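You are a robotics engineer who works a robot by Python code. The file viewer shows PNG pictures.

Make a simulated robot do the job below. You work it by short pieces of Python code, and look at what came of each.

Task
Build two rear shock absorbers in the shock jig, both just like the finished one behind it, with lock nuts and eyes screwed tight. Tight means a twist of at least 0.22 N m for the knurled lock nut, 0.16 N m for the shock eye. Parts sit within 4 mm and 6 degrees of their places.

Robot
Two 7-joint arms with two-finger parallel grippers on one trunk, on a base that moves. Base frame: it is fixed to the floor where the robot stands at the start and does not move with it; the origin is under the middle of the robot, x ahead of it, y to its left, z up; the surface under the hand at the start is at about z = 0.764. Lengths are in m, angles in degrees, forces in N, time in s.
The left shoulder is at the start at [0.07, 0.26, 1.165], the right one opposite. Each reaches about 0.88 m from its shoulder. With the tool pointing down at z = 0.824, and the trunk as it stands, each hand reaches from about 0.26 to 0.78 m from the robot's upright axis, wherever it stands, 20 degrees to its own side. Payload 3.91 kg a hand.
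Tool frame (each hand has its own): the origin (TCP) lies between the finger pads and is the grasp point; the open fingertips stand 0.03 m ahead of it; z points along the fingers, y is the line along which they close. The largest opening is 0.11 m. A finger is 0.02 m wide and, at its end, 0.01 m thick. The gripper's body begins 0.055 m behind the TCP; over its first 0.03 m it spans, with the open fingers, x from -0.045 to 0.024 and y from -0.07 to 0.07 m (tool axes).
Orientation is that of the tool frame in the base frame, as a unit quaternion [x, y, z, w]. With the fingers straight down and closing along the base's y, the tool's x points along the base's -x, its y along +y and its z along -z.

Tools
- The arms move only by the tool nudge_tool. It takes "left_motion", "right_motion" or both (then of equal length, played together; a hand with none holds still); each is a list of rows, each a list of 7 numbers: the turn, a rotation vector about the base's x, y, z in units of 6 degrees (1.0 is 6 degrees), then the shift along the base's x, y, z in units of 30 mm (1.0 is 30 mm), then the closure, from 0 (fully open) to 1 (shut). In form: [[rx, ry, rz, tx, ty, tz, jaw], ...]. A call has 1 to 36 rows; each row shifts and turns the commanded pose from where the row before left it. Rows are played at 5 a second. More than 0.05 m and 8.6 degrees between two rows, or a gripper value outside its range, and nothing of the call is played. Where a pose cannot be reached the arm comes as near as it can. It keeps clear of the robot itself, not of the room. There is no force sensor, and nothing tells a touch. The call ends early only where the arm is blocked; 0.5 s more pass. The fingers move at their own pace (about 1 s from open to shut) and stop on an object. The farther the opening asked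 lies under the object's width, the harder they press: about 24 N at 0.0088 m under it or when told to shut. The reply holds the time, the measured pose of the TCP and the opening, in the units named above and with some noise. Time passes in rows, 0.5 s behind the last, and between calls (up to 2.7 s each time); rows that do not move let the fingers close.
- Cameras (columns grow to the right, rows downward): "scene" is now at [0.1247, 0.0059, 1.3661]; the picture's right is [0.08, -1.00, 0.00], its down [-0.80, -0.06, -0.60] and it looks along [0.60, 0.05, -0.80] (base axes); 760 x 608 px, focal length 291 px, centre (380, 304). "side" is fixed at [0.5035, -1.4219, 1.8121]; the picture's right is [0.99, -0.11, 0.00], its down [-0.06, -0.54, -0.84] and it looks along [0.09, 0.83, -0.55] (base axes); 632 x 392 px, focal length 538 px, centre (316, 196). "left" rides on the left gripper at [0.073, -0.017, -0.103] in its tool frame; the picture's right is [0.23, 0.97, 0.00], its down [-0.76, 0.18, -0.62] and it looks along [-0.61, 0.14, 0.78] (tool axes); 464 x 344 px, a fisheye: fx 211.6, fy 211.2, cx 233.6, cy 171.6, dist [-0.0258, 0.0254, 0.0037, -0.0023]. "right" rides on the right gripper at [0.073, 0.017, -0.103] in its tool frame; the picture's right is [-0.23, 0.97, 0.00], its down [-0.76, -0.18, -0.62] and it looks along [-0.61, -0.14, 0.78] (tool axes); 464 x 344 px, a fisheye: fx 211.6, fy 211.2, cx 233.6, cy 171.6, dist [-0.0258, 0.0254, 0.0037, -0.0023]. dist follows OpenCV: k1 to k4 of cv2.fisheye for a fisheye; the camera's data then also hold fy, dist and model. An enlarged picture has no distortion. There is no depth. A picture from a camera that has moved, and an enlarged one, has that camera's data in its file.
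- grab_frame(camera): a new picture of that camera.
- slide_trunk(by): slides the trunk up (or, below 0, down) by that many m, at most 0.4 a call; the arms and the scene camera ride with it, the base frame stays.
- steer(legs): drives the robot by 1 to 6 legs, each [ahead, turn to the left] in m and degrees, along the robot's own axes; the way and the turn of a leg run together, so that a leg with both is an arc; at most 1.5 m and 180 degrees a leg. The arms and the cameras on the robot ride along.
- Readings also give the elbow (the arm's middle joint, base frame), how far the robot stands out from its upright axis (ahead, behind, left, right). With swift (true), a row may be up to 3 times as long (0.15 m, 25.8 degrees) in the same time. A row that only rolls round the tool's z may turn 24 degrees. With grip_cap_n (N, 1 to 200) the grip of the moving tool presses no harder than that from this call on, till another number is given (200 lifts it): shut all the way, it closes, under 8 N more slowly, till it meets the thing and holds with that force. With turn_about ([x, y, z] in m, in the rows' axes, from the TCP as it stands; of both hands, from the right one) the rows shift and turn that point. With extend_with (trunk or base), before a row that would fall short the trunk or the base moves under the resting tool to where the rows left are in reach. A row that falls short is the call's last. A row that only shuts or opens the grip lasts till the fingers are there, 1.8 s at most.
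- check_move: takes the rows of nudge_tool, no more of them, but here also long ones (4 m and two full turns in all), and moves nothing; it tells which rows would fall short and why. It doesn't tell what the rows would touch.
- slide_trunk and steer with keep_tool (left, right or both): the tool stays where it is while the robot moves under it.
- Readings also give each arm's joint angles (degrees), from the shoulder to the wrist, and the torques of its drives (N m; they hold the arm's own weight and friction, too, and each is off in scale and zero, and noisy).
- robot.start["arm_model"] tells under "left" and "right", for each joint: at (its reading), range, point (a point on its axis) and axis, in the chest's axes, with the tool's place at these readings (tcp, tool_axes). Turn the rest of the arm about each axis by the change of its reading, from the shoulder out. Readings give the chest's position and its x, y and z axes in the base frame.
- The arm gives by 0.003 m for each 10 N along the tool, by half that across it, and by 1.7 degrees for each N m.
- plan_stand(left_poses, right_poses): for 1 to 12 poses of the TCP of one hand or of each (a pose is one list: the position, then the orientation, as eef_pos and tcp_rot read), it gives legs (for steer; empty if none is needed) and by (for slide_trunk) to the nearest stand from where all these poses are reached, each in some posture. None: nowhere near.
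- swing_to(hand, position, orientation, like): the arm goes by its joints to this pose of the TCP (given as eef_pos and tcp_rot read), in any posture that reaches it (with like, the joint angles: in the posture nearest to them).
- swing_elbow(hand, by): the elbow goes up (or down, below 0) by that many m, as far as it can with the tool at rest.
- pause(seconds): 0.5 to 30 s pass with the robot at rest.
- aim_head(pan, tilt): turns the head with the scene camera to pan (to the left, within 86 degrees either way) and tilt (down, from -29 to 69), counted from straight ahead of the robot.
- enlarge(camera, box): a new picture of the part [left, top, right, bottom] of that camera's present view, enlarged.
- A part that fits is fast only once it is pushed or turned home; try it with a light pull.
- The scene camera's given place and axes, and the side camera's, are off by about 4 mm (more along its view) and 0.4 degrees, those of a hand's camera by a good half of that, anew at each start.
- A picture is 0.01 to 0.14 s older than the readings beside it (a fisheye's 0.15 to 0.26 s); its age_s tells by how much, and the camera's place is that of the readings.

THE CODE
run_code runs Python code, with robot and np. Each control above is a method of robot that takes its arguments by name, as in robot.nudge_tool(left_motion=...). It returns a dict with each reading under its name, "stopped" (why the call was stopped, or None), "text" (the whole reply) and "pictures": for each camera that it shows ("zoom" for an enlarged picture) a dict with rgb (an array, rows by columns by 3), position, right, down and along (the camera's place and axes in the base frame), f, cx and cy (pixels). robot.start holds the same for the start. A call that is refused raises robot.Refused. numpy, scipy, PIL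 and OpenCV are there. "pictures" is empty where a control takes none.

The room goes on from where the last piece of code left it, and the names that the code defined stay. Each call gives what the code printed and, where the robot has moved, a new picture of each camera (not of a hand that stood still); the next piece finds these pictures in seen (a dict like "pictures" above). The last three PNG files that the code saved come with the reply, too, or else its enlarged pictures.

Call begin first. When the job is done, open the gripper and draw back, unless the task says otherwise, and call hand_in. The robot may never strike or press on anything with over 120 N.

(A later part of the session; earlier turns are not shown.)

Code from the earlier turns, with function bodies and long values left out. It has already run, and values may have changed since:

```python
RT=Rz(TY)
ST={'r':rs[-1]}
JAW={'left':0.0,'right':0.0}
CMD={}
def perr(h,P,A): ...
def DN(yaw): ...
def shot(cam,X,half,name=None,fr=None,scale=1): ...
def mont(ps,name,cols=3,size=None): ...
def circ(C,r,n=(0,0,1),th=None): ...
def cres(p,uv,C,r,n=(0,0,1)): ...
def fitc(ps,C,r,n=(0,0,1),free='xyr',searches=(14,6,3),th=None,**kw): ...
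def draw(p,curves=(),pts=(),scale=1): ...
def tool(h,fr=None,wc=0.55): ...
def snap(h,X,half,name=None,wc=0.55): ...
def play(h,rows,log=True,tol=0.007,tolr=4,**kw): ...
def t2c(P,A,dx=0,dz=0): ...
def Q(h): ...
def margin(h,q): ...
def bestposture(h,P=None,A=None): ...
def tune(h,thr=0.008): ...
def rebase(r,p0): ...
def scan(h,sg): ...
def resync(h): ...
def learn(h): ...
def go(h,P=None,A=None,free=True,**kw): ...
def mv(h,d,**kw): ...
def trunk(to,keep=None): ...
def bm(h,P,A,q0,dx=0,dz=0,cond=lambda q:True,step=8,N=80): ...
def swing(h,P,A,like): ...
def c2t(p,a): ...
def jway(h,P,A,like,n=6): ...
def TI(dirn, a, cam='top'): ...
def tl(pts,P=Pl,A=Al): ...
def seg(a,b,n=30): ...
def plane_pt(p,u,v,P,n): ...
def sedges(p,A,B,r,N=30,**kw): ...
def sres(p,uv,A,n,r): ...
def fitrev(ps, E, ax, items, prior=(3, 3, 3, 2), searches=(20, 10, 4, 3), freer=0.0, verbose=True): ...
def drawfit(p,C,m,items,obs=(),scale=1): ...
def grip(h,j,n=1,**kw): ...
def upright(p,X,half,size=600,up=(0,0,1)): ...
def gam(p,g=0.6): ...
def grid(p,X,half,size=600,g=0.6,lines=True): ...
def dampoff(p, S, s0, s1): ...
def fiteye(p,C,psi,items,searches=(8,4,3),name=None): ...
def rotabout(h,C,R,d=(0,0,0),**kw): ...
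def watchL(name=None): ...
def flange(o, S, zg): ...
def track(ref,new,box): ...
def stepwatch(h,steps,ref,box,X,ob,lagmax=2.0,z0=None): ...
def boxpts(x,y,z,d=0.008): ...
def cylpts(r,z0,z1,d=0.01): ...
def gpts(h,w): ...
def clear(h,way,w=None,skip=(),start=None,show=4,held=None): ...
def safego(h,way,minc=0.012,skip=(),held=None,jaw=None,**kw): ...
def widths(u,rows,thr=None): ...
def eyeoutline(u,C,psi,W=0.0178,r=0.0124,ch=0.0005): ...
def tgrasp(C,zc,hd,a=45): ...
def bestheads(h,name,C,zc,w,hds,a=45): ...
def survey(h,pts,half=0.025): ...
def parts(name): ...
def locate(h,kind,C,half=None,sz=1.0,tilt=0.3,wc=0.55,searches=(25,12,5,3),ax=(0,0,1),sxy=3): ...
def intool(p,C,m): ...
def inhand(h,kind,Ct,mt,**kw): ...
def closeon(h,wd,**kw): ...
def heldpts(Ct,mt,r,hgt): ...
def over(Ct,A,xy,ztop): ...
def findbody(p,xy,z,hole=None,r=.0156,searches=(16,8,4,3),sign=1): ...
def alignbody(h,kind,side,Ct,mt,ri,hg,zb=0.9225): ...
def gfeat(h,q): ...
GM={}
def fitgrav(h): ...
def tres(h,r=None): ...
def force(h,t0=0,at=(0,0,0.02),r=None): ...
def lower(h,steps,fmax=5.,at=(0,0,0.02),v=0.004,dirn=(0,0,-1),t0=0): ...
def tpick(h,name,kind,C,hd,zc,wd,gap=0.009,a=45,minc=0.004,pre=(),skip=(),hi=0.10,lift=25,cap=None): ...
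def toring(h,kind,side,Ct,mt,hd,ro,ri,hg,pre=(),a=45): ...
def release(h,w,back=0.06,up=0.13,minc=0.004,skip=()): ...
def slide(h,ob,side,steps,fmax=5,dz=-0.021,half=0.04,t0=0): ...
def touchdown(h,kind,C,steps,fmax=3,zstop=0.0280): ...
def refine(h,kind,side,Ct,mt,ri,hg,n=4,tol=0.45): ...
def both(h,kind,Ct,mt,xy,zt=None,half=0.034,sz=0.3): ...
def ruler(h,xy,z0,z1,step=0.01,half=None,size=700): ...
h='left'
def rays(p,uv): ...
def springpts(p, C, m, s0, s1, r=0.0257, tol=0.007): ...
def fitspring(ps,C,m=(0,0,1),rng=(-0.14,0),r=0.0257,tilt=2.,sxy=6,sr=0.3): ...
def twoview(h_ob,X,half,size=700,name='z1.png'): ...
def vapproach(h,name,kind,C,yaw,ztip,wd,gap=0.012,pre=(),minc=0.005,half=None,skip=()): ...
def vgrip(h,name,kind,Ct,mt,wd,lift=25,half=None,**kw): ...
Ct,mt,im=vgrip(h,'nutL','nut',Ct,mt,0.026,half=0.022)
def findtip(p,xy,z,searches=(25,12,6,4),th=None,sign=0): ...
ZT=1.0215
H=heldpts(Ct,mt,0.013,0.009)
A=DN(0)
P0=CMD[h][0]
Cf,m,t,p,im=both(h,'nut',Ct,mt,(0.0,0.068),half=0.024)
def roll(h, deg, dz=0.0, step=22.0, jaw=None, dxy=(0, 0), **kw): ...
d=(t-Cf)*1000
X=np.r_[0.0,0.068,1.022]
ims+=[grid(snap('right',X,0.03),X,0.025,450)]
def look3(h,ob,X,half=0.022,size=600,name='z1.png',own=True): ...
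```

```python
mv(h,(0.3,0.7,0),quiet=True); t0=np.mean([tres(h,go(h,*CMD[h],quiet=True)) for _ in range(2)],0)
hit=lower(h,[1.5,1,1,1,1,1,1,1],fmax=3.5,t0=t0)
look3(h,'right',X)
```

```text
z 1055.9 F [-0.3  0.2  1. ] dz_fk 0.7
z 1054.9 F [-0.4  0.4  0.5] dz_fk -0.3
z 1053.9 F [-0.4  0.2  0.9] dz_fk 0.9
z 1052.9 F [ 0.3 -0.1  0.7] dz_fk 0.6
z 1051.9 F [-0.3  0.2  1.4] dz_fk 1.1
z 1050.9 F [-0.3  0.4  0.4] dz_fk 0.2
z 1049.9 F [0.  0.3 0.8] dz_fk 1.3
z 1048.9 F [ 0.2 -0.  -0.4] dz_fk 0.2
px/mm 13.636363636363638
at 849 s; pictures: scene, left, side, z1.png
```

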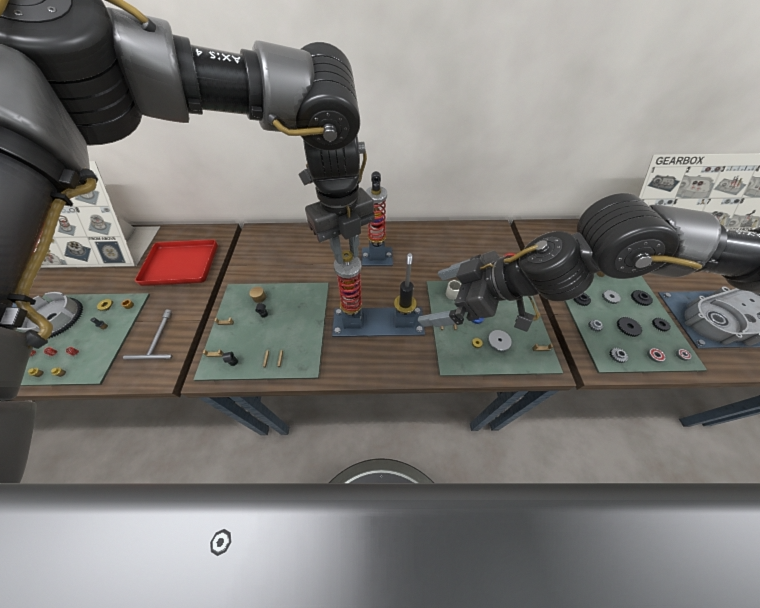

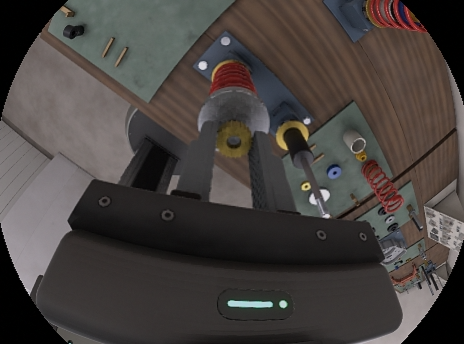

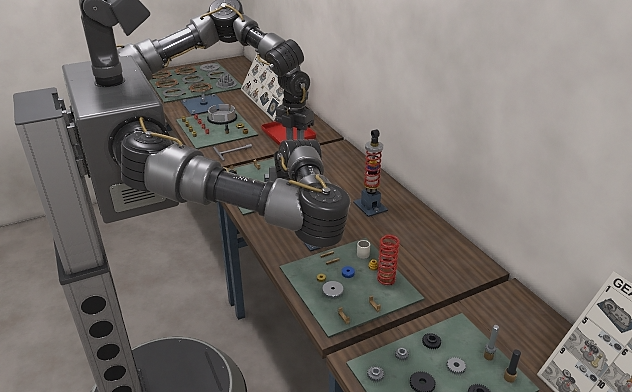

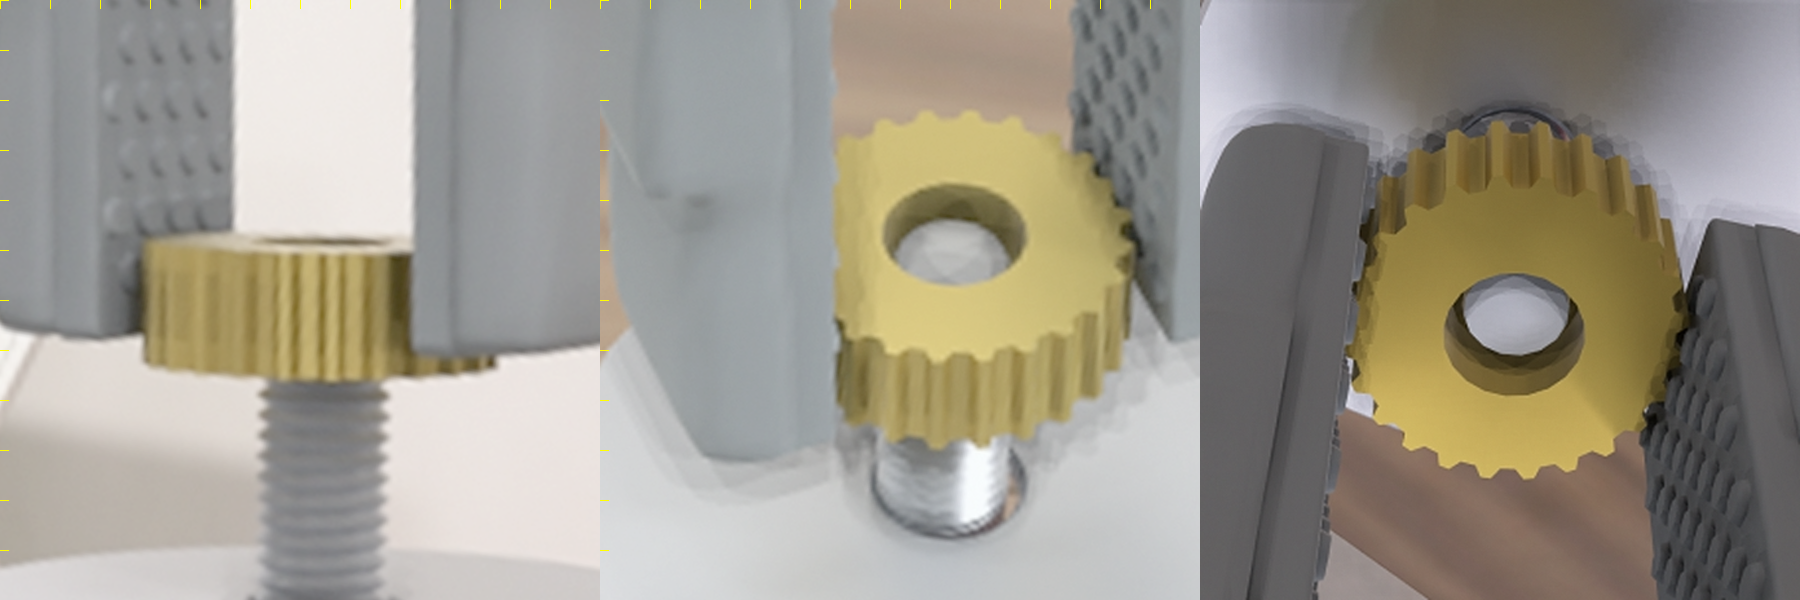

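```python
mv(h,(0.5,2.5,0),quiet=True); print(force(h,t0).round(1))
hit=lower(h,[1]*18,fmax=3.5,t0=t0)
look3(h,'right',X-[0,0,0.01])
```

```text
[ 0.2 -1.1 -0.4]
z 1047.9 F [ 0.  -0.9  0.7] dz_fk 1.3
z 1046.9 F [-0.2  0.  -0.3] dz_fk 0.2
z 1045.9 F [-0.5 -0.1  0.2] dz_fk 0.6
z 1044.9 F [ 0.2 -0.4  0.9] dz_fk 1.2
z 1043.9 F [ 0.1 -0.2 -0.3] dz_fk 0.3
z 1042.9 F [-0.3 -0.   0.1] dz_fk 0.7
z 1041.9 F [ 0.1 -0.5  0.1] dz_fk -0.4
z 1040.9 F [-0.4  0.1  0.8] dz_fk -0.4
z 1039.9 F [-0.4 -0.5  0.7] dz_fk -0.7
z 1038.9 F [ 0.3 -0.1  0.8] dz_fk -0.3
z 1037.9 F [ 0.4 -0.3 -1.3] dz_fk -0.3
z 1036.9 F [-0.   0.5  1.2] dz_fk -0.2
z 1035.9 F [-0.2  0.8  3.8] dz_fk 1.0
px/mm 13.636363636363638
at 857 s; pictures: scene, left, side, z1.png
```

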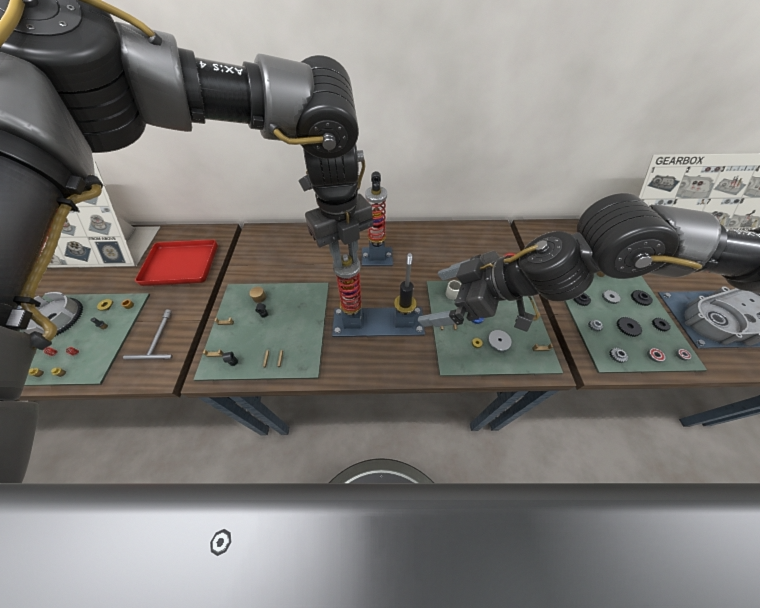

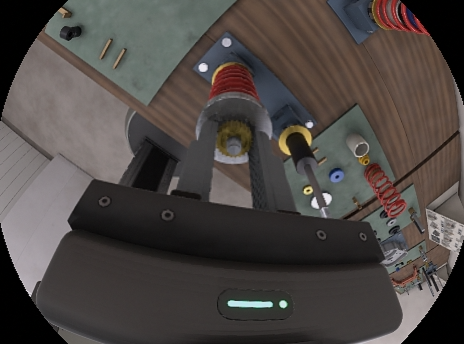

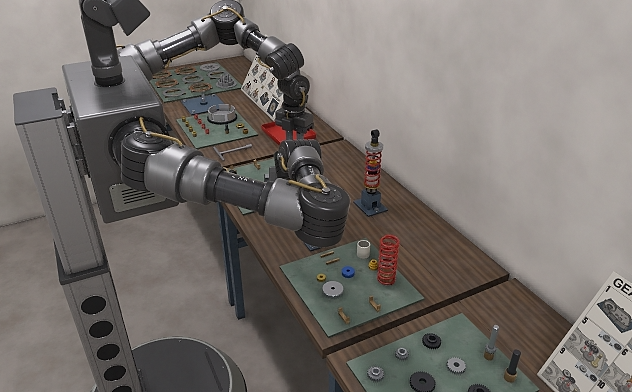

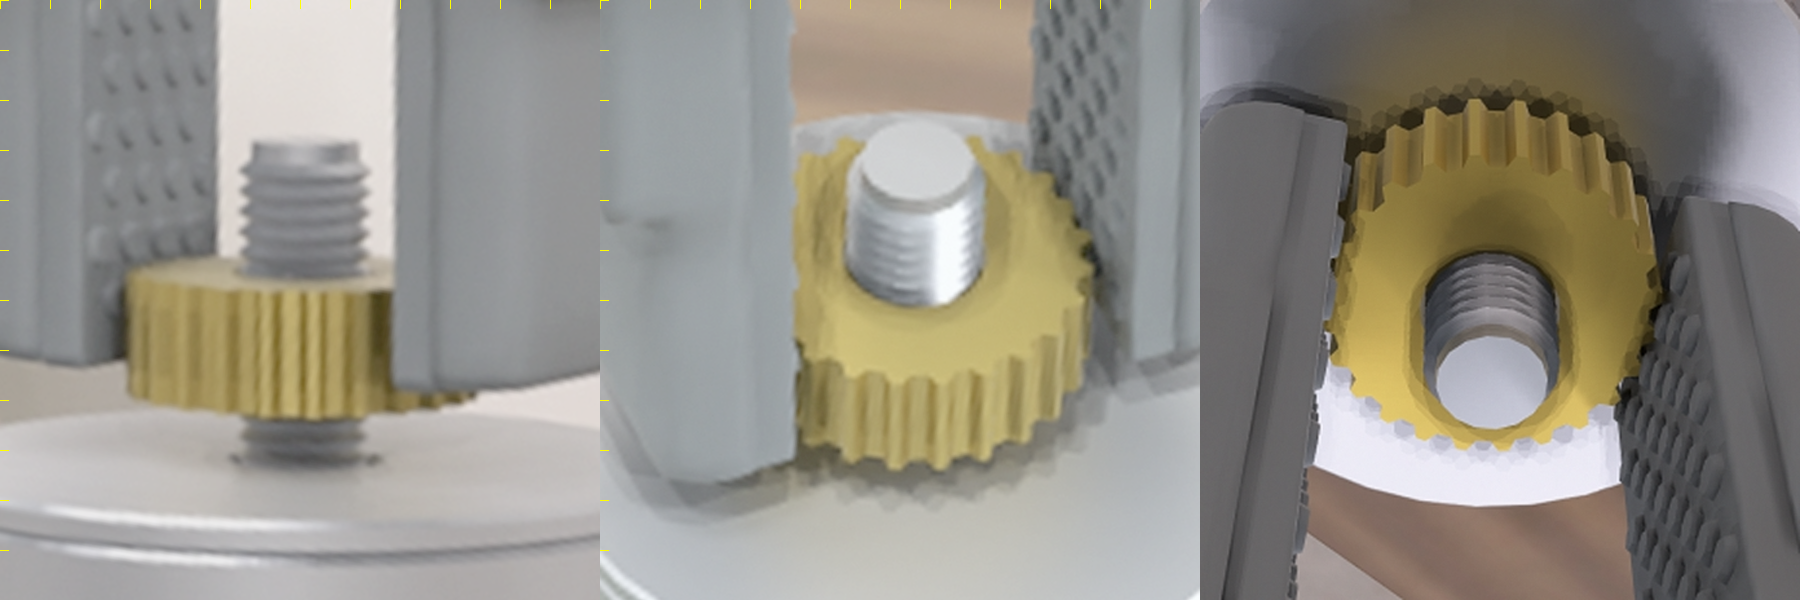

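```python
def turn(h,steps,pitch=1.5,tmax=0.2,t0=0,step=15.,sgn=1):
    for s in steps:
        roll(h,-s,dz=-pitch*s/360,step=step,log=False); r=ST['r']; tq=tres(h)[6]-(t0[6] if np.ndim(t0) else 0); e=perr(h,*CMD[h])
        print('j7 %.1f z %.1f tq %.3f raw %.3f F %s err %s %s w %.4f'%(Q(h)[6],CMD[h][0][2]*1000,tq,r[h+'_joint torques'][6],force(h,t0).round(1),np.round(e[0],1),np.round(e[1],2),r[h+'_grip_width']))
        if abs(tq)>tmax: return True
    return False
print('rest',t0.round(3),tres(h).round(3), GM[h][1])
turn(h,[30,30,40,40,40],t0=t0)
look3(h,'right',X-[0,0,0.01])
```

```text
rest [-0.428 -0.26  -0.206  0.021 -0.012  0.049 -0.002] [-2.022 -0.36  -0.853  0.636  0.262 -0.016  0.043] [0.3617 0.4433 0.3506 0.236  0.0962 0.1023 0.0251]
j7 -6.0 z 1035.8 tq -0.035 raw -0.200 F [0.6 0.2 3.5] err [-0.5 -0.3  1.1] [0.04 0.   0.12] w 0.0246
j7 -34.4 z 1035.7 tq -0.055 raw -0.220 F [0.6 0.9 3.7] err [ 0.9 -0.2  1.7] [ 0.13 -0.07 -0.03] w 0.0246
j7 -72.2 z 1035.5 tq -0.015 raw -0.180 F [ 0.3 -0.3  4.2] err [ 1.3 -0.2  1.6] [ 0.18  0.13 -0.11] w 0.0246
j7 -111.9 z 1035.3 tq -0.005 raw -0.170 F [0.  1.2 4.2] err [ 0.9 -0.6  1.6] [ 0.04 -0.14 -0.32] w 0.0244
j7 -150.2 z 1035.2 tq -0.045 raw -0.210 F [-0.1  0.5  6.6] err [ 0.3 -1.   1.1] [ 0.31  0.01 -0.05] w 0.0244
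px/mm 13.636363636363638
at 862 s; pictures: scene, left, side, z1.png
```

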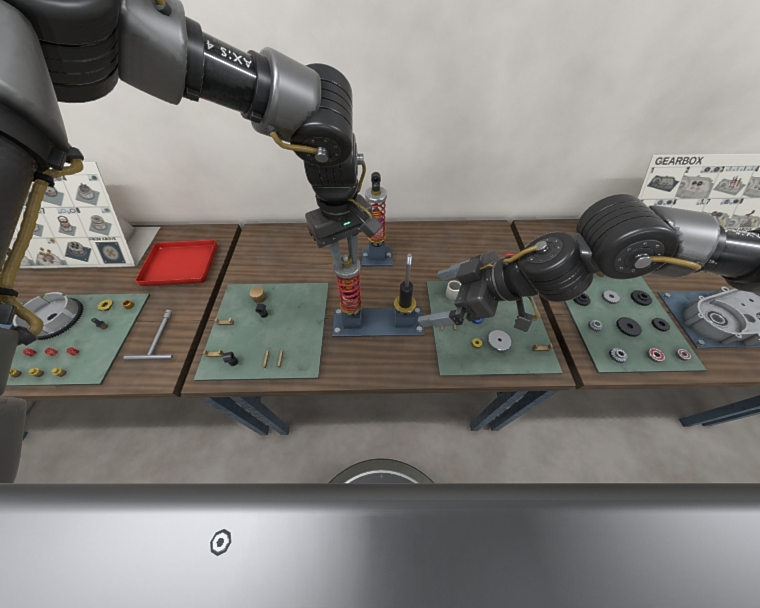

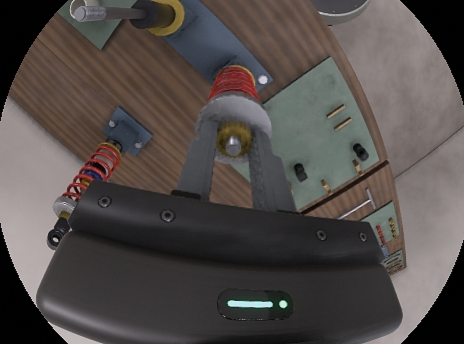

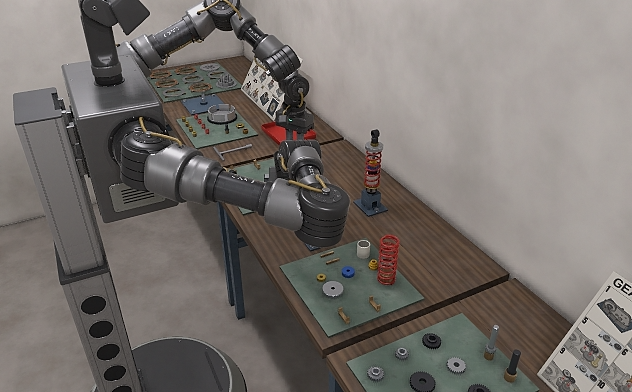

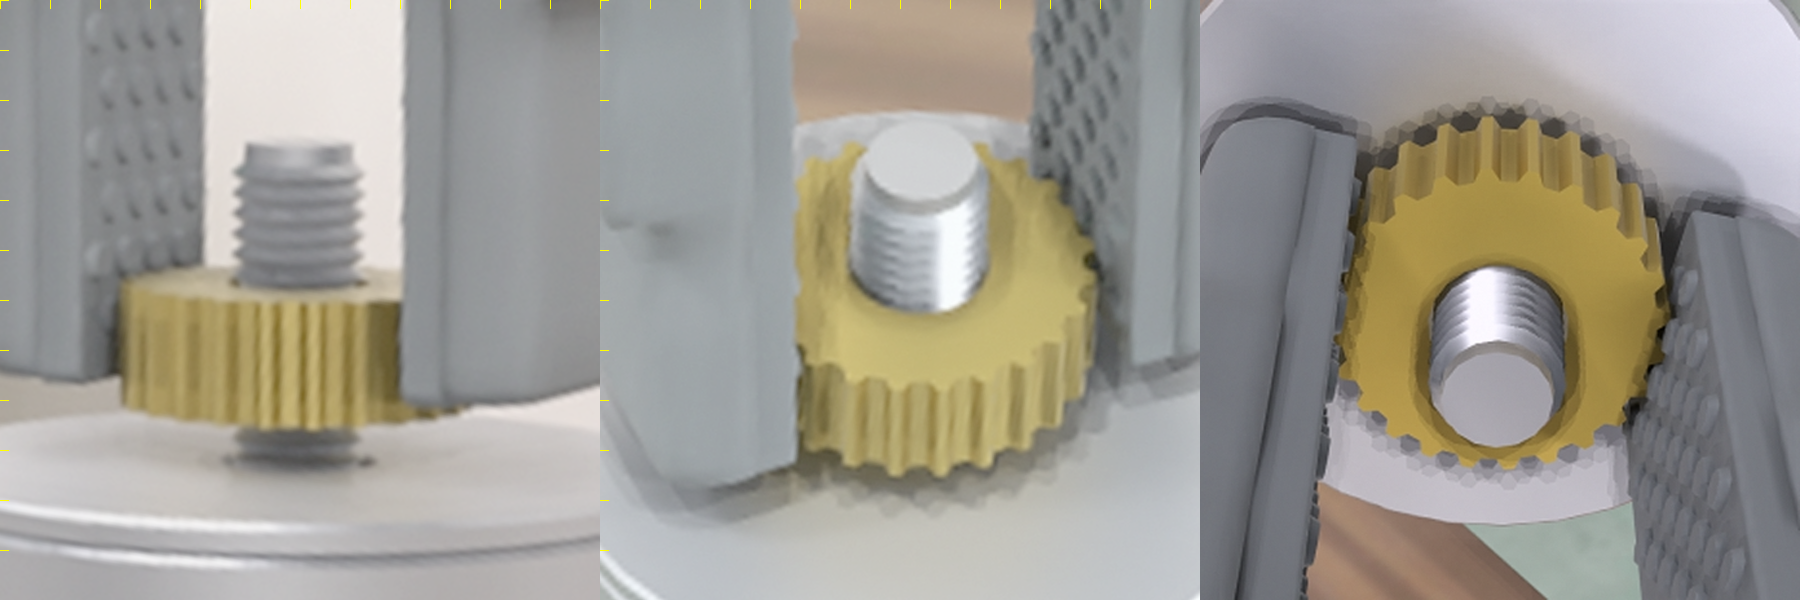

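```python
def tipintool(h,zt,half=0.02,guess=(0,0)):
    P,A=tool(h); X=P+A@np.array([guess[0],guess[1],zt]); p=snap(h,X,half); P,A=p['tool']; X=P+A@np.array([guess[0],guess[1],zt])
    best=None
    for sg in (-1,1):
        try:
            x,e,E=fitc(p,X,.00398,free='xy',searches=(24,12,6,4),sign=sg); sc=np.sum(abs(cres(p,E[0],x[:3],x[3],(0,0,1)))<0.15)
            if best is None or sc>best[0]: best=(sc,x,E)
        except Exception as ex: pass
    sc,x,E=best; ct=A.T@(x[:3]-P); print('tip in tool',(ct*1000).round(2),'score',sc); return ct,draw(p,[circ(x[:3],x[3])],E),sc
c0,i0,_=tipintool(h,0.0115)
mv(h,(0,0,1.2),quiet=True); grip(h,1-0.035/0.11)
roll(h,300,log=False); print(Q(h))
c1,i1,_=tipintool(h,0.0120)
mont([i0,i1,grid(snap('right',X-[0,0,0.01],0.03),X-[0,0,0.01],0.022,600)],'z1.png',3,600)
```

```text
tip in tool [ 0.61 -0.32 11.5 ] score 70
left width 0.0354
[ 106.4    7.3 -110.9   87.4  -71.9   17.   141. ]
tip in tool [-0.27  0.09 12.  ] score 68
at 867 s; pictures: scene, left, side, z1.png
```

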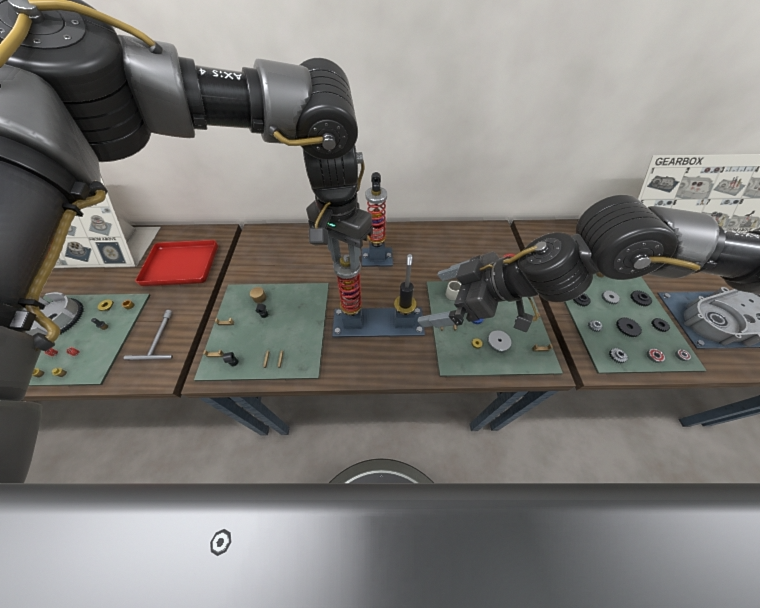

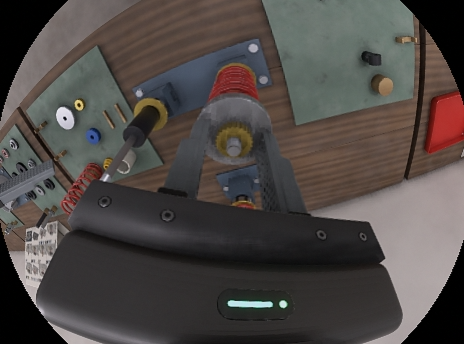

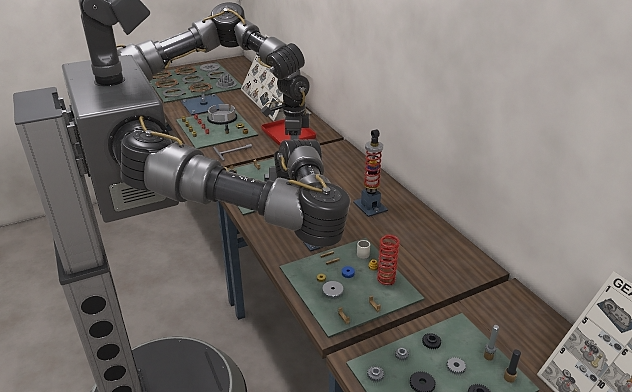

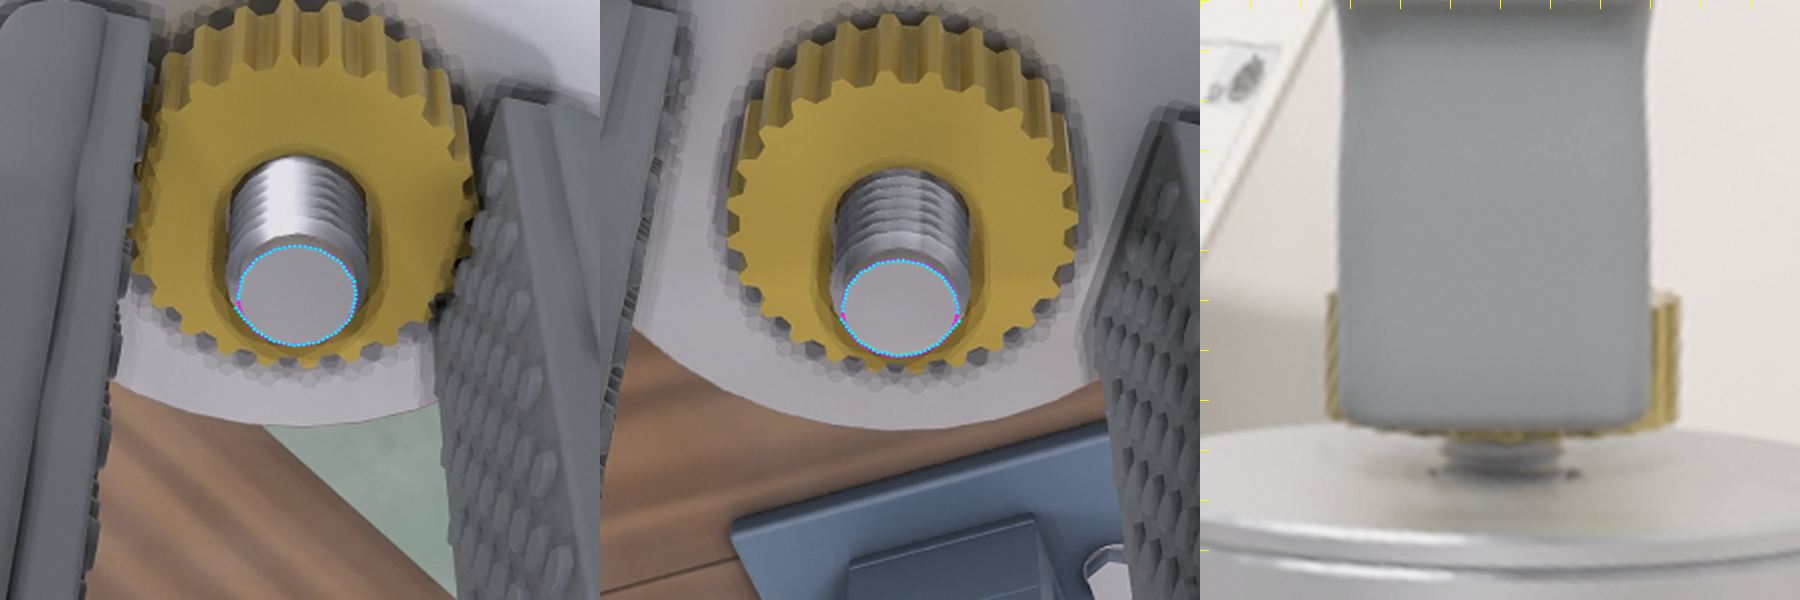

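```python
def regrip(h,back,zt,wopen=0.035,up=0.,fix=True):
    if up: mv(h,(0,0,up),quiet=True)
    grip(h,1-wopen/0.11); roll(h,back,log=False)
    c,im,sc=tipintool(h,zt)
    if fix and sc>40 and np.linalg.norm(c[:2])>0.0008: mv(h,CMD[h][1]@np.r_[c[:2],0]*1000*0.7,quiet=True)
    return im
mv(h,(0,0,0.3),quiet=True); grip(h,1.0,2); t0=tres(h); t0[6]=0
hit=turn(h,[50]*6,t0=t0,tmax=0.15,step=17)
if not hit:
    im=regrip(h,300,0.011); grip(h,1.0,2); t0=tres(h); t0[6]=0
    hit=turn(h,[50]*6,t0=t0,tmax=0.15,step=17)
look3(h,'right',X-[0,0,0.012])
```

```text
left width 0.0242
j7 93.0 z 1036.4 tq -0.047 raw -0.210 F [ 0.1 -0.1  2.8] err [0.9 0.6 0.5] [-0.15  0.21 -0.21] w 0.0242
j7 46.5 z 1036.2 tq -0.017 raw -0.180 F [0.1 0.1 3.6] err [0.5 0.3 0.3] [-0.01  0.14 -0.19] w 0.0242
j7 -1.8 z 1036.0 tq -0.057 raw -0.220 F [0.5 1.2 3. ] err [-0.1 -0.5  0.1] [ 0.01 -0.11 -0.13] w 0.0242
j7 -51.0 z 1035.8 tq -0.047 raw -0.210 F [0.9 0.5 3.8] err [-0.2 -0.5 -0. ] [ 0.12 -0.09 -0.27] w 0.0242
j7 -102.1 z 1035.6 tq 0.003 raw -0.160 F [-0.   0.6  1.1] err [ 0.3 -0.7 -0. ] [0.12 0.43 0.31] w 0.0242
j7 -149.9 z 1035.4 tq -0.047 raw -0.210 F [0.5 0.2 3.2] err [-0.3  0.2 -0.1] [ 0.19  0.11 -0.05] w 0.0242
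left width 0.0354
tip in tool [-0.17  0.36 11.  ] score 67
left width 0.0244
j7 93.9 z 1035.2 tq -0.007 raw -0.170 F [-0.1  0.2 -0.1] err [-0.5 -0.6 -1.1] [ 0.1   0.27 -0.05] w 0.0244
j7 47.4 z 1035.0 tq -0.037 raw -0.200 F [-0.3 -0.1  0.4] err [-0.3  0.2 -1. ] [0.1  0.17 0.06] w 0.0244
j7 -1.6 z 1034.8 tq -0.007 raw -0.170 F [ 0.4 -0.1  0.1] err [ 1.6  0.4 -1.2] [ 0.15 -0.02 -0.13] w 0.0244
j7 -52.2 z 1034.6 tq -0.007 raw -0.170 F [0.7 0.1 0.5] err [ 1.1  0.2 -1.2] [-0.    0.13 -0.05] w 0.0244
j7 -101.3 z 1034.4 tq -0.037 raw -0.200 F [0.6 0.5 1.4] err [ 1.   0.  -0.7] [0.04 0.12 0.22] w 0.0244
j7 -150.8 z 1034.2 tq 0.023 raw -0.140 F [-0.   0.1  0.3] err [ 0.9 -0.1 -0.7] [ 0.31  0.01 -0.15] w 0.0244
px/mm 13.636363636363638
at 886 s; pictures: scene, left, side, z1.png
```

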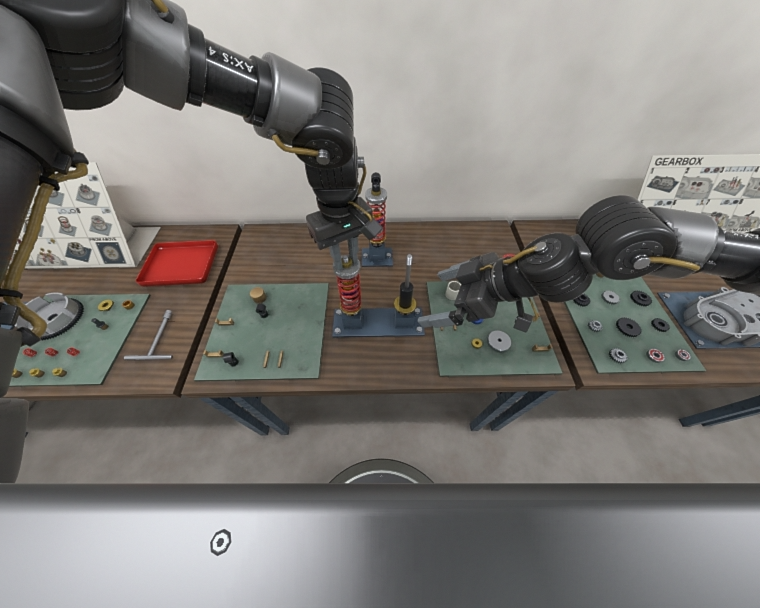

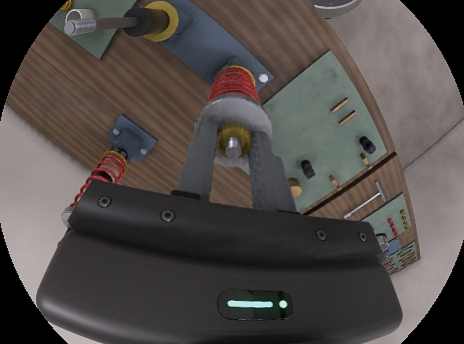

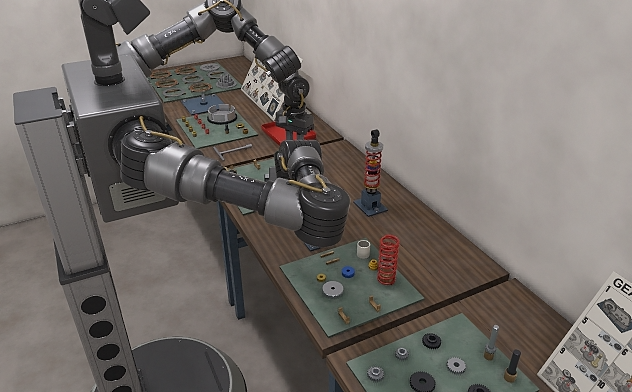

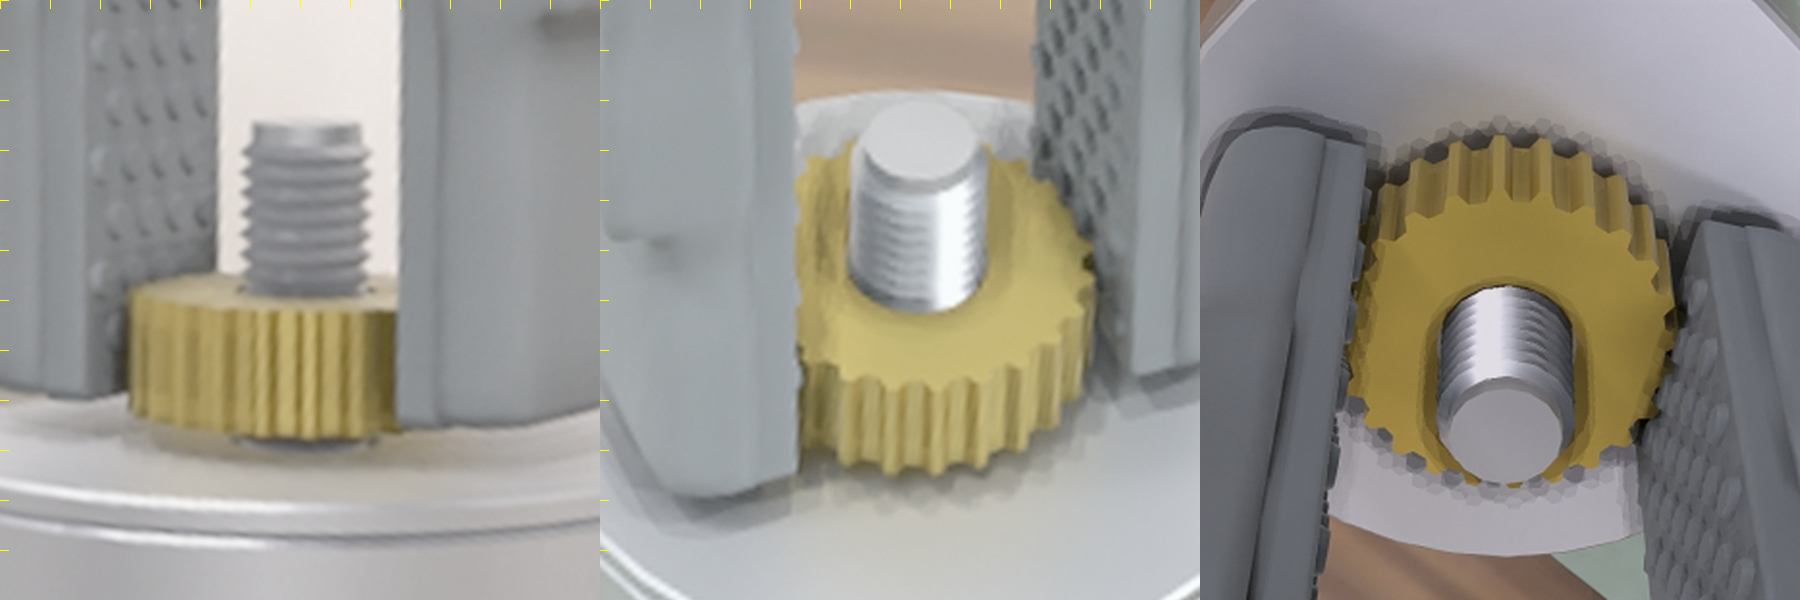

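```python
im=regrip(h,300,0.011,up=1.0); grip(h,1.0,2); t0=tres(h); t0[6]=0
hit=turn(h,[50,50,50,30,30,30,30,30],t0=t0,tmax=0.13,step=15,pitch=1.1)
look3(h,'right',X-[0,0,0.012])
```

```text
left width 0.0356
tip in tool [-0.06 -0.92 10.99] score 67
left width 0.0243
j7 94.3 z 1035.0 tq -0.057 raw -0.220 F [ 0.1 -0.1  0.1] err [-0.4  0.6 -0.8] [ 0.26  0.25 -0.15] w 0.0243
j7 48.4 z 1034.8 tq -0.017 raw -0.180 F [-0.6 -0.4 -0.7] err [ 0.2 -0.1 -0. ] [0.22 0.2  0.22] w 0.0243
j7 -2.3 z 1034.7 tq 0.073 raw -0.090 F [0.1 0.2 1.4] err [ 1.3  0.8 -2.1] [0.19 0.21 0.01] w 0.0243
j7 -31.6 z 1034.6 tq -0.017 raw -0.180 F [0.3 0.2 1.1] err [ 0.9 -0.4 -1.4] [ 0.03  0.24 -0.03] w 0.0243
j7 -62.0 z 1034.5 tq 0.043 raw -0.120 F [-0.  -0.1 -2.5] err [ 0.3  0.1 -1.4] [ 0.15  0.31 -0.02] w 0.0243
j7 -91.6 z 1034.4 tq 0.053 raw -0.110 F [ 0.2 -0.2 -5.5] err [ 0.1 -0.  -1.3] [ 0.35  0.07 -0.04] w 0.0243
j7 -121.6 z 1034.3 tq -0.007 raw -0.170 F [ 0.  -0.7 -4.9] err [ 0.5 -1.4 -0.7] [ 0.08  0.37 -0.14] w 0.0243
j7 -149.0 z 1034.2 tq -0.017 raw -0.180 F [-0.3  1.2 -4.3] err [ 1.4 -0.5 -0.4] [ 0.08 -0.01  0.11] w 0.0243
px/mm 13.636363636363638
at 903 s; pictures: scene, side, z1.png
```

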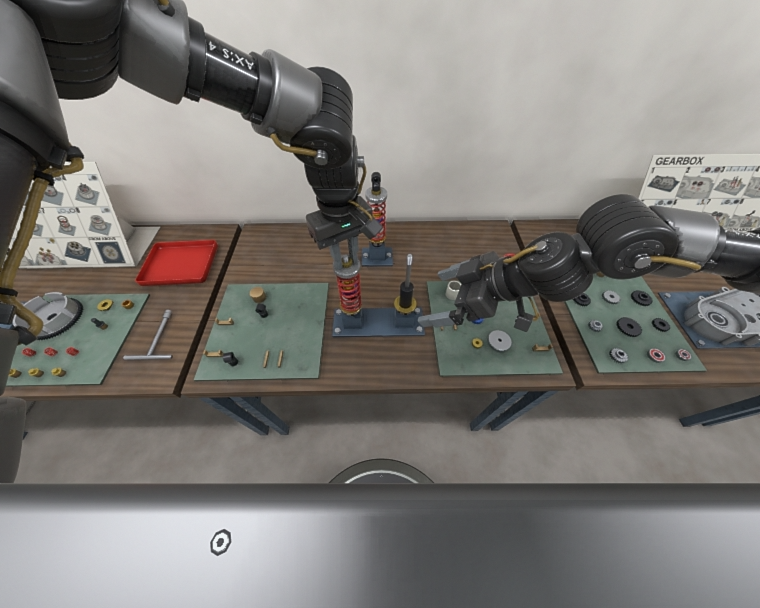

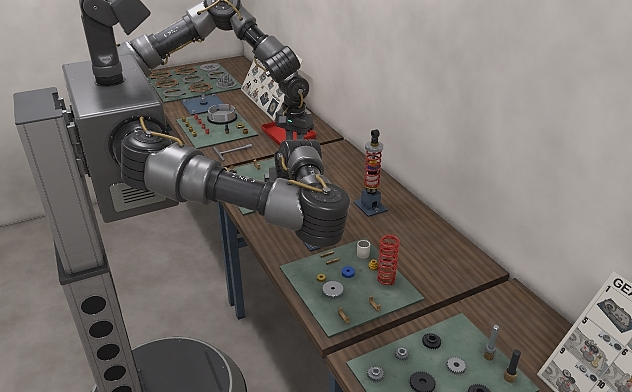

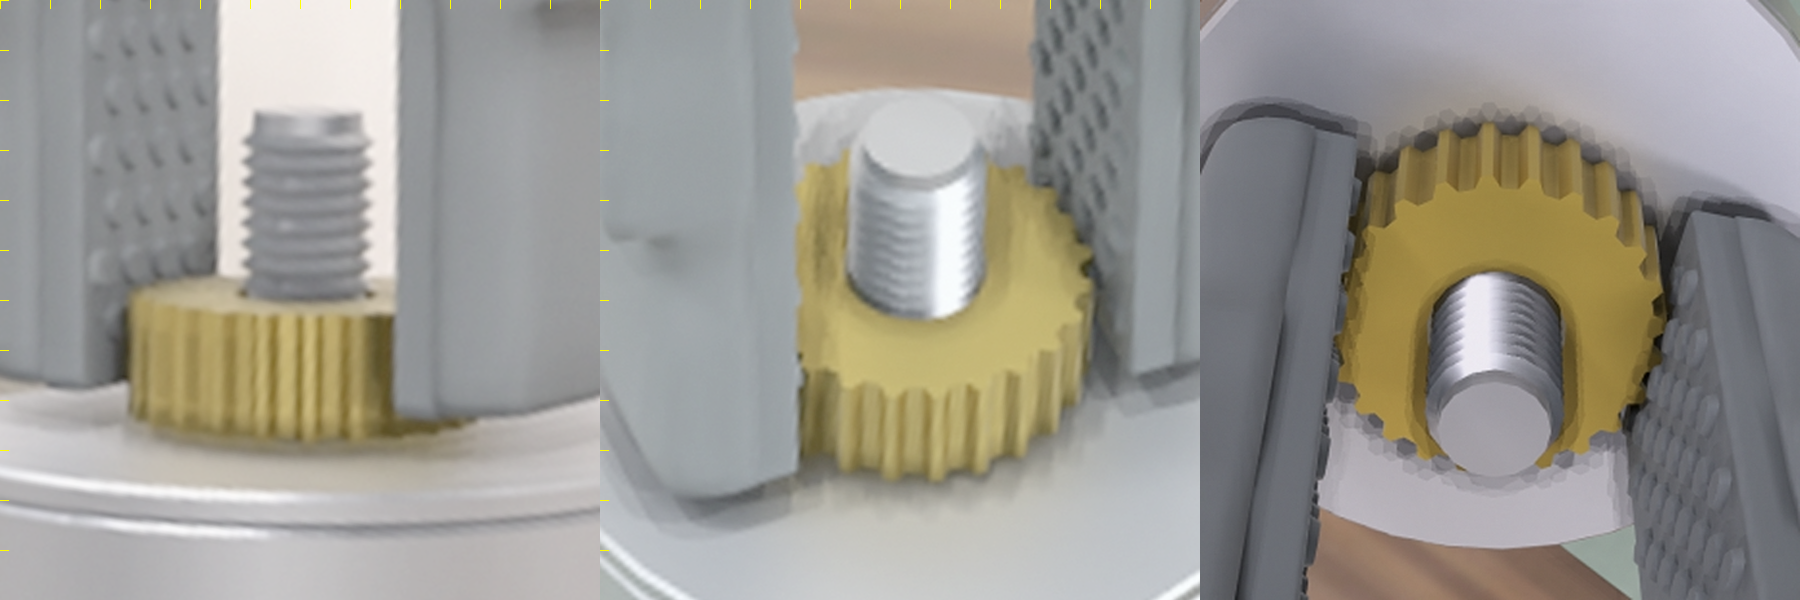

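```python
mv(h,(0,0,-0.6),quiet=True)
im=regrip(h,300,0.0095); grip(h,1.0,2); t0=tres(h); t0[6]=0
hit=turn(h,[40,30,30,20,20]+[10]*16,t0=t0,tmax=0.13,step=10,pitch=1.5)
look3(h,'right',X-[0,0,0.012])
```

```text
left width 0.0355
tip in tool [-0.88 -0.48  9.5 ] score 68
left width 0.0245
j7 103.4 z 1033.5 tq -0.027 raw -0.190 F [ 0.  -0.1 -0.1] err [ 0.4 -0.2 -0.6] [ 0.23  0.11 -0.11] w 0.0245
j7 75.6 z 1033.3 tq -0.037 raw -0.200 F [-0.1 -0.2 -2. ] err [ 0.   0.3 -1. ] [0.15 0.25 0.06] w 0.0245
j7 48.1 z 1033.2 tq 0.033 raw -0.130 F [-0.4 -0.5 -5.1] err [-0.3  0.6 -0.9] [0.22 0.2  0.22] w 0.0245
j7 28.1 z 1033.1 tq 0.003 raw -0.160 F [-1.   1.2 -2.4] err [ 0.5  0.6 -0.5] [0.14 0.14 0.11] w 0.0245
j7 8.3 z 1033.1 tq -0.017 raw -0.180 F [-0.7  0.3 -4.9] err [ 0.5  0.2 -0.5] [ 0.26 -0.02  0.24] w 0.0245
j7 -2.0 z 1033.0 tq -0.027 raw -0.190 F [ 0.1 -0.6 -4.7] err [ 0.3  0.2 -0.4] [ 0.28  0.07 -0.24] w 0.0245
j7 -12.1 z 1033.0 tq 0.013 raw -0.150 F [ 0.3 -0.1 -5.7] err [ 0.2  0.5 -0.4] [ 0.07  0.1  -0.19] w 0.0245
j7 -21.6 z 1032.9 tq 0.013 raw -0.150 F [-0.  -0.1 -4.8] err [-0.   0.5 -0.3] [ 0.1  -0.16  0.17] w 0.0245
j7 -31.3 z 1032.9 tq -0.037 raw -0.200 F [-0.3 -0.5 -3.3] err [ 0.5  0.1 -0.3] [ 0.19 -0.22 -0.03] w 0.0245
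j7 -41.6 z 1032.8 tq -0.057 raw -0.220 F [-0.9  0.3 -4. ] err [ 0.7 -0.  -0.3] [ 0.24  0.12 -0.09] w 0.0245
j7 -50.7 z 1032.8 tq 0.023 raw -0.140 F [ 0.7  0.3 -5.2] err [ 1.6  0.6 -0.6] [0.18 0.   0.18] w 0.0245
j7 -61.8 z 1032.8 tq -0.007 raw -0.170 F [-0.1  0.6 -5.1] err [ 0.4 -0.  -1.2] [-0.08  0.21 -0.13] w 0.0245
j7 -70.8 z 1032.7 tq -0.017 raw -0.180 F [ 0.4  0.3 -5. ] err [-0.1 -0.  -1.1] [-0.23  0.37  0.25] w 0.0245
j7 -81.6 z 1032.7 tq -0.027 raw -0.190 F [-0.4  0.2 -4.5] err [-1.   0.7  0.1] [ 0.1   0.04 -0.15] w 0.0245
j7 -91.1 z 1032.6 tq -0.057 raw -0.220 F [-0.4  0.  -4.2] err [0.8 0.7 0.8] [-0.03  0.22 -0.04] w 0.0245
j7 -101.8 z 1032.6 tq -0.037 raw -0.200 F [-0.3  0.2 -5.3] err [0.4 0.5 0.9] [-0.06  0.07 -0.26] w 0.0245
j7 -111.0 z 1032.6 tq -0.057 raw -0.220 F [ 0.3  0.1 -5.2] err [0.4 0.4 0.9] [ 0.15  0.17 -0.  ] w 0.0245
j7 -121.6 z 1032.5 tq -0.057 raw -0.220 F [-0.6 -0.7 -2. ] err [0.2 0.4 1. ] [-0.12 -0.07 -0.06] w 0.0245
j7 -130.7 z 1032.5 tq -0.047 raw -0.210 F [ 0.4  0.3 -4.4] err [-0.1 -0.1  0.3] [-0.19  0.17  0.22] w 0.0245
j7 -140.3 z 1032.4 tq -0.067 raw -0.230 F [-0.3  0.1 -4.4] err [ 0.2 -0.1 -0.1] [ 0.01  0.45 -0.05] w 0.0245
j7 -149.1 z 1032.4 tq 0.023 raw -0.140 F [-0.7  0.9 -1.7] err [ 0.2  0.  -0.1] [ 0.31  0.01 -0.05] w 0.0245
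px/mm 13.636363636363638
at 926 s; pictures: scene, side, z1.png
```

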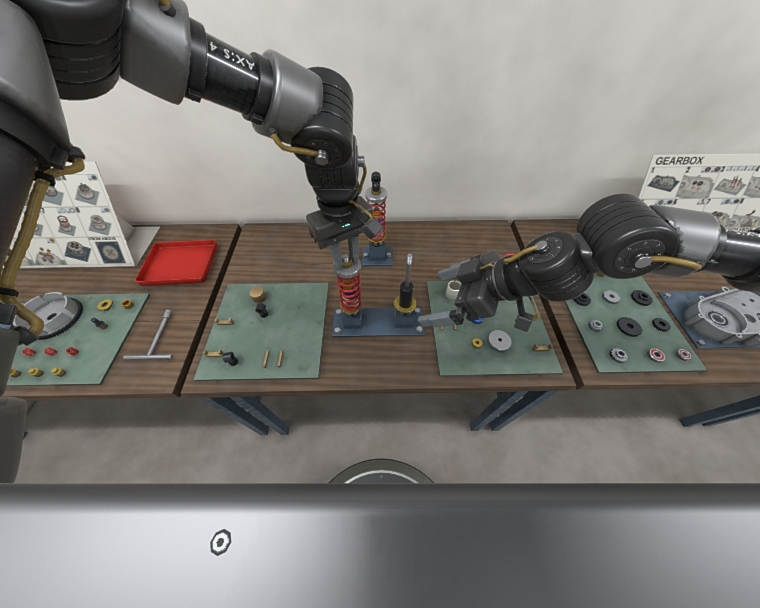

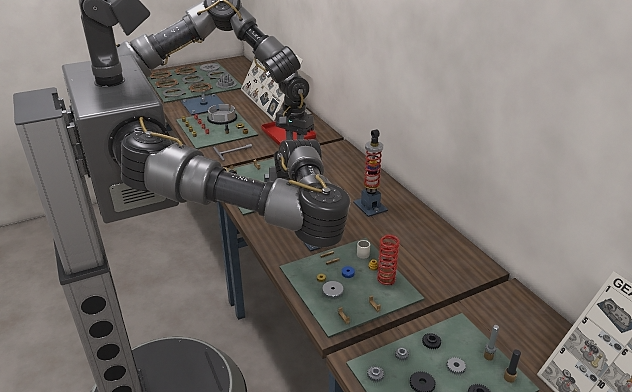

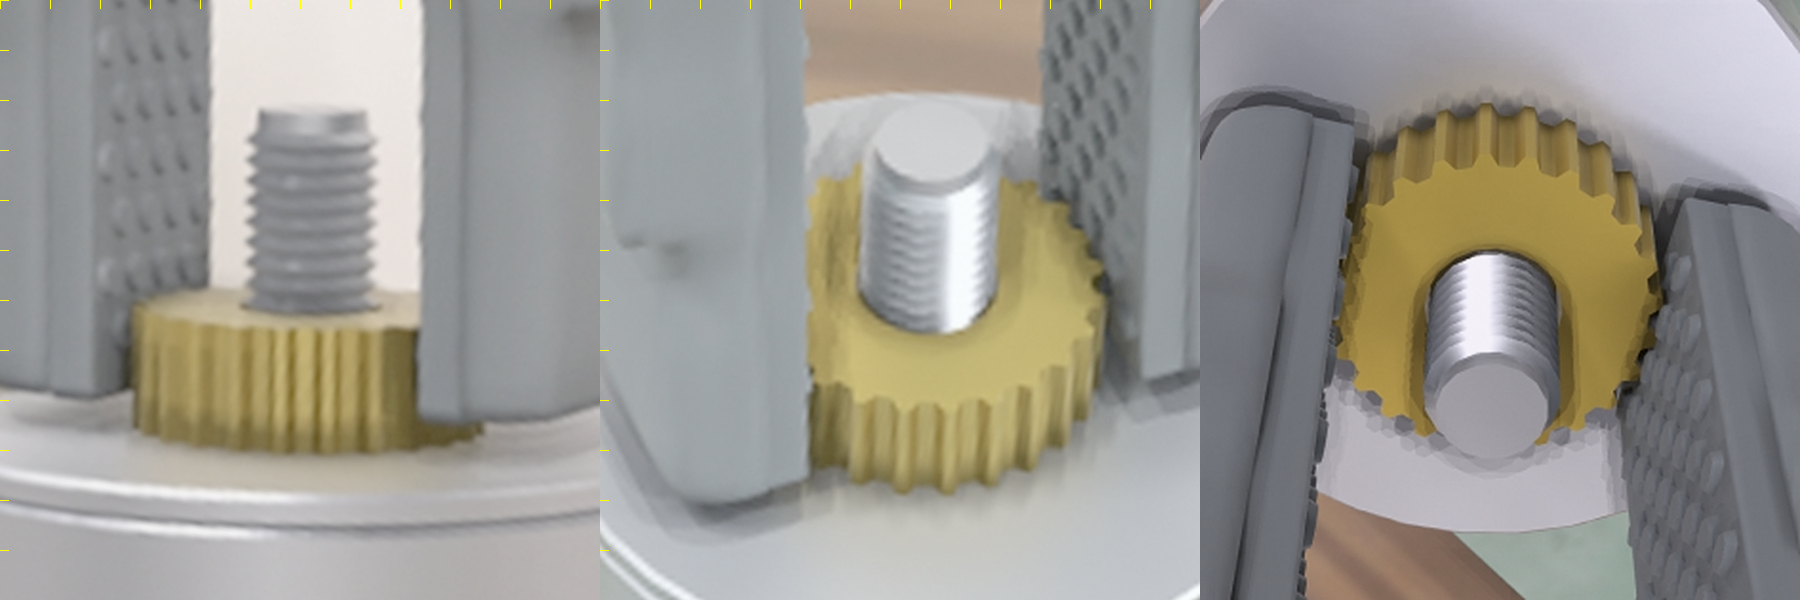

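```python
mv(h,(0,0,-0.8),quiet=True)
im=regrip(h,240,0.008); grip(h,1.0,2); t0=tres(h); t0[6]=0
hit=turn(h,[6]*20,t0=t0,tmax=0.14,step=10,pitch=2.5)
look3(h,'right',X-[0,0,0.012])
```

```text
left width 0.0355
tip in tool [-0.83  0.5   8.  ] score 51
left width 0.0244
j7 75.8 z 1031.5 tq -0.057 raw -0.220 F [-0.   0.5 -2.7] err [0.  0.5 0.2] [ 0.16 -0.    0.3 ] w 0.0244
j7 70.4 z 1031.5 tq -0.017 raw -0.180 F [-0.8  0.9 -2.3] err [1.  0.2 0.5] [0.26 0.04 0.2 ] w 0.0244
j7 64.7 z 1031.5 tq -0.067 raw -0.230 F [-0.2 -0.2 -2.2] err [1.1 0.2 0.5] [0.27 0.29 0.35] w 0.0244
j7 59.1 z 1031.4 tq -0.087 raw -0.250 F [-0.2  1.  -3.6] err [0.9 0.5 0.7] [-0.14  0.09  0.27] w 0.0244
j7 53.6 z 1031.4 tq -0.067 raw -0.230 F [-0.8  0.7 -1.4] err [ 0.4 -0.   0.7] [-0.02  0.14  0.43] w 0.0244
j7 48.0 z 1031.3 tq -0.117 raw -0.280 F [-0.5  0.5 -2.5] err [ 0.8 -0.1  0.8] [-0.08  0.36  0.65] w 0.0244
j7 42.0 z 1031.3 tq -0.137 raw -0.300 F [-0.5  1.  -4.2] err [ 1.2 -0.2  0.8] [0.13 0.05 0.25] w 0.0244
j7 37.2 z 1031.3 tq -0.147 raw -0.310 F [ 0.8  1.2 -2.8] err [ 0.6 -0.2  0.8] [0.03 0.02 0.53] w 0.0244
px/mm 13.636363636363638
at 938 s; pictures: scene, left, side, z1.png
```

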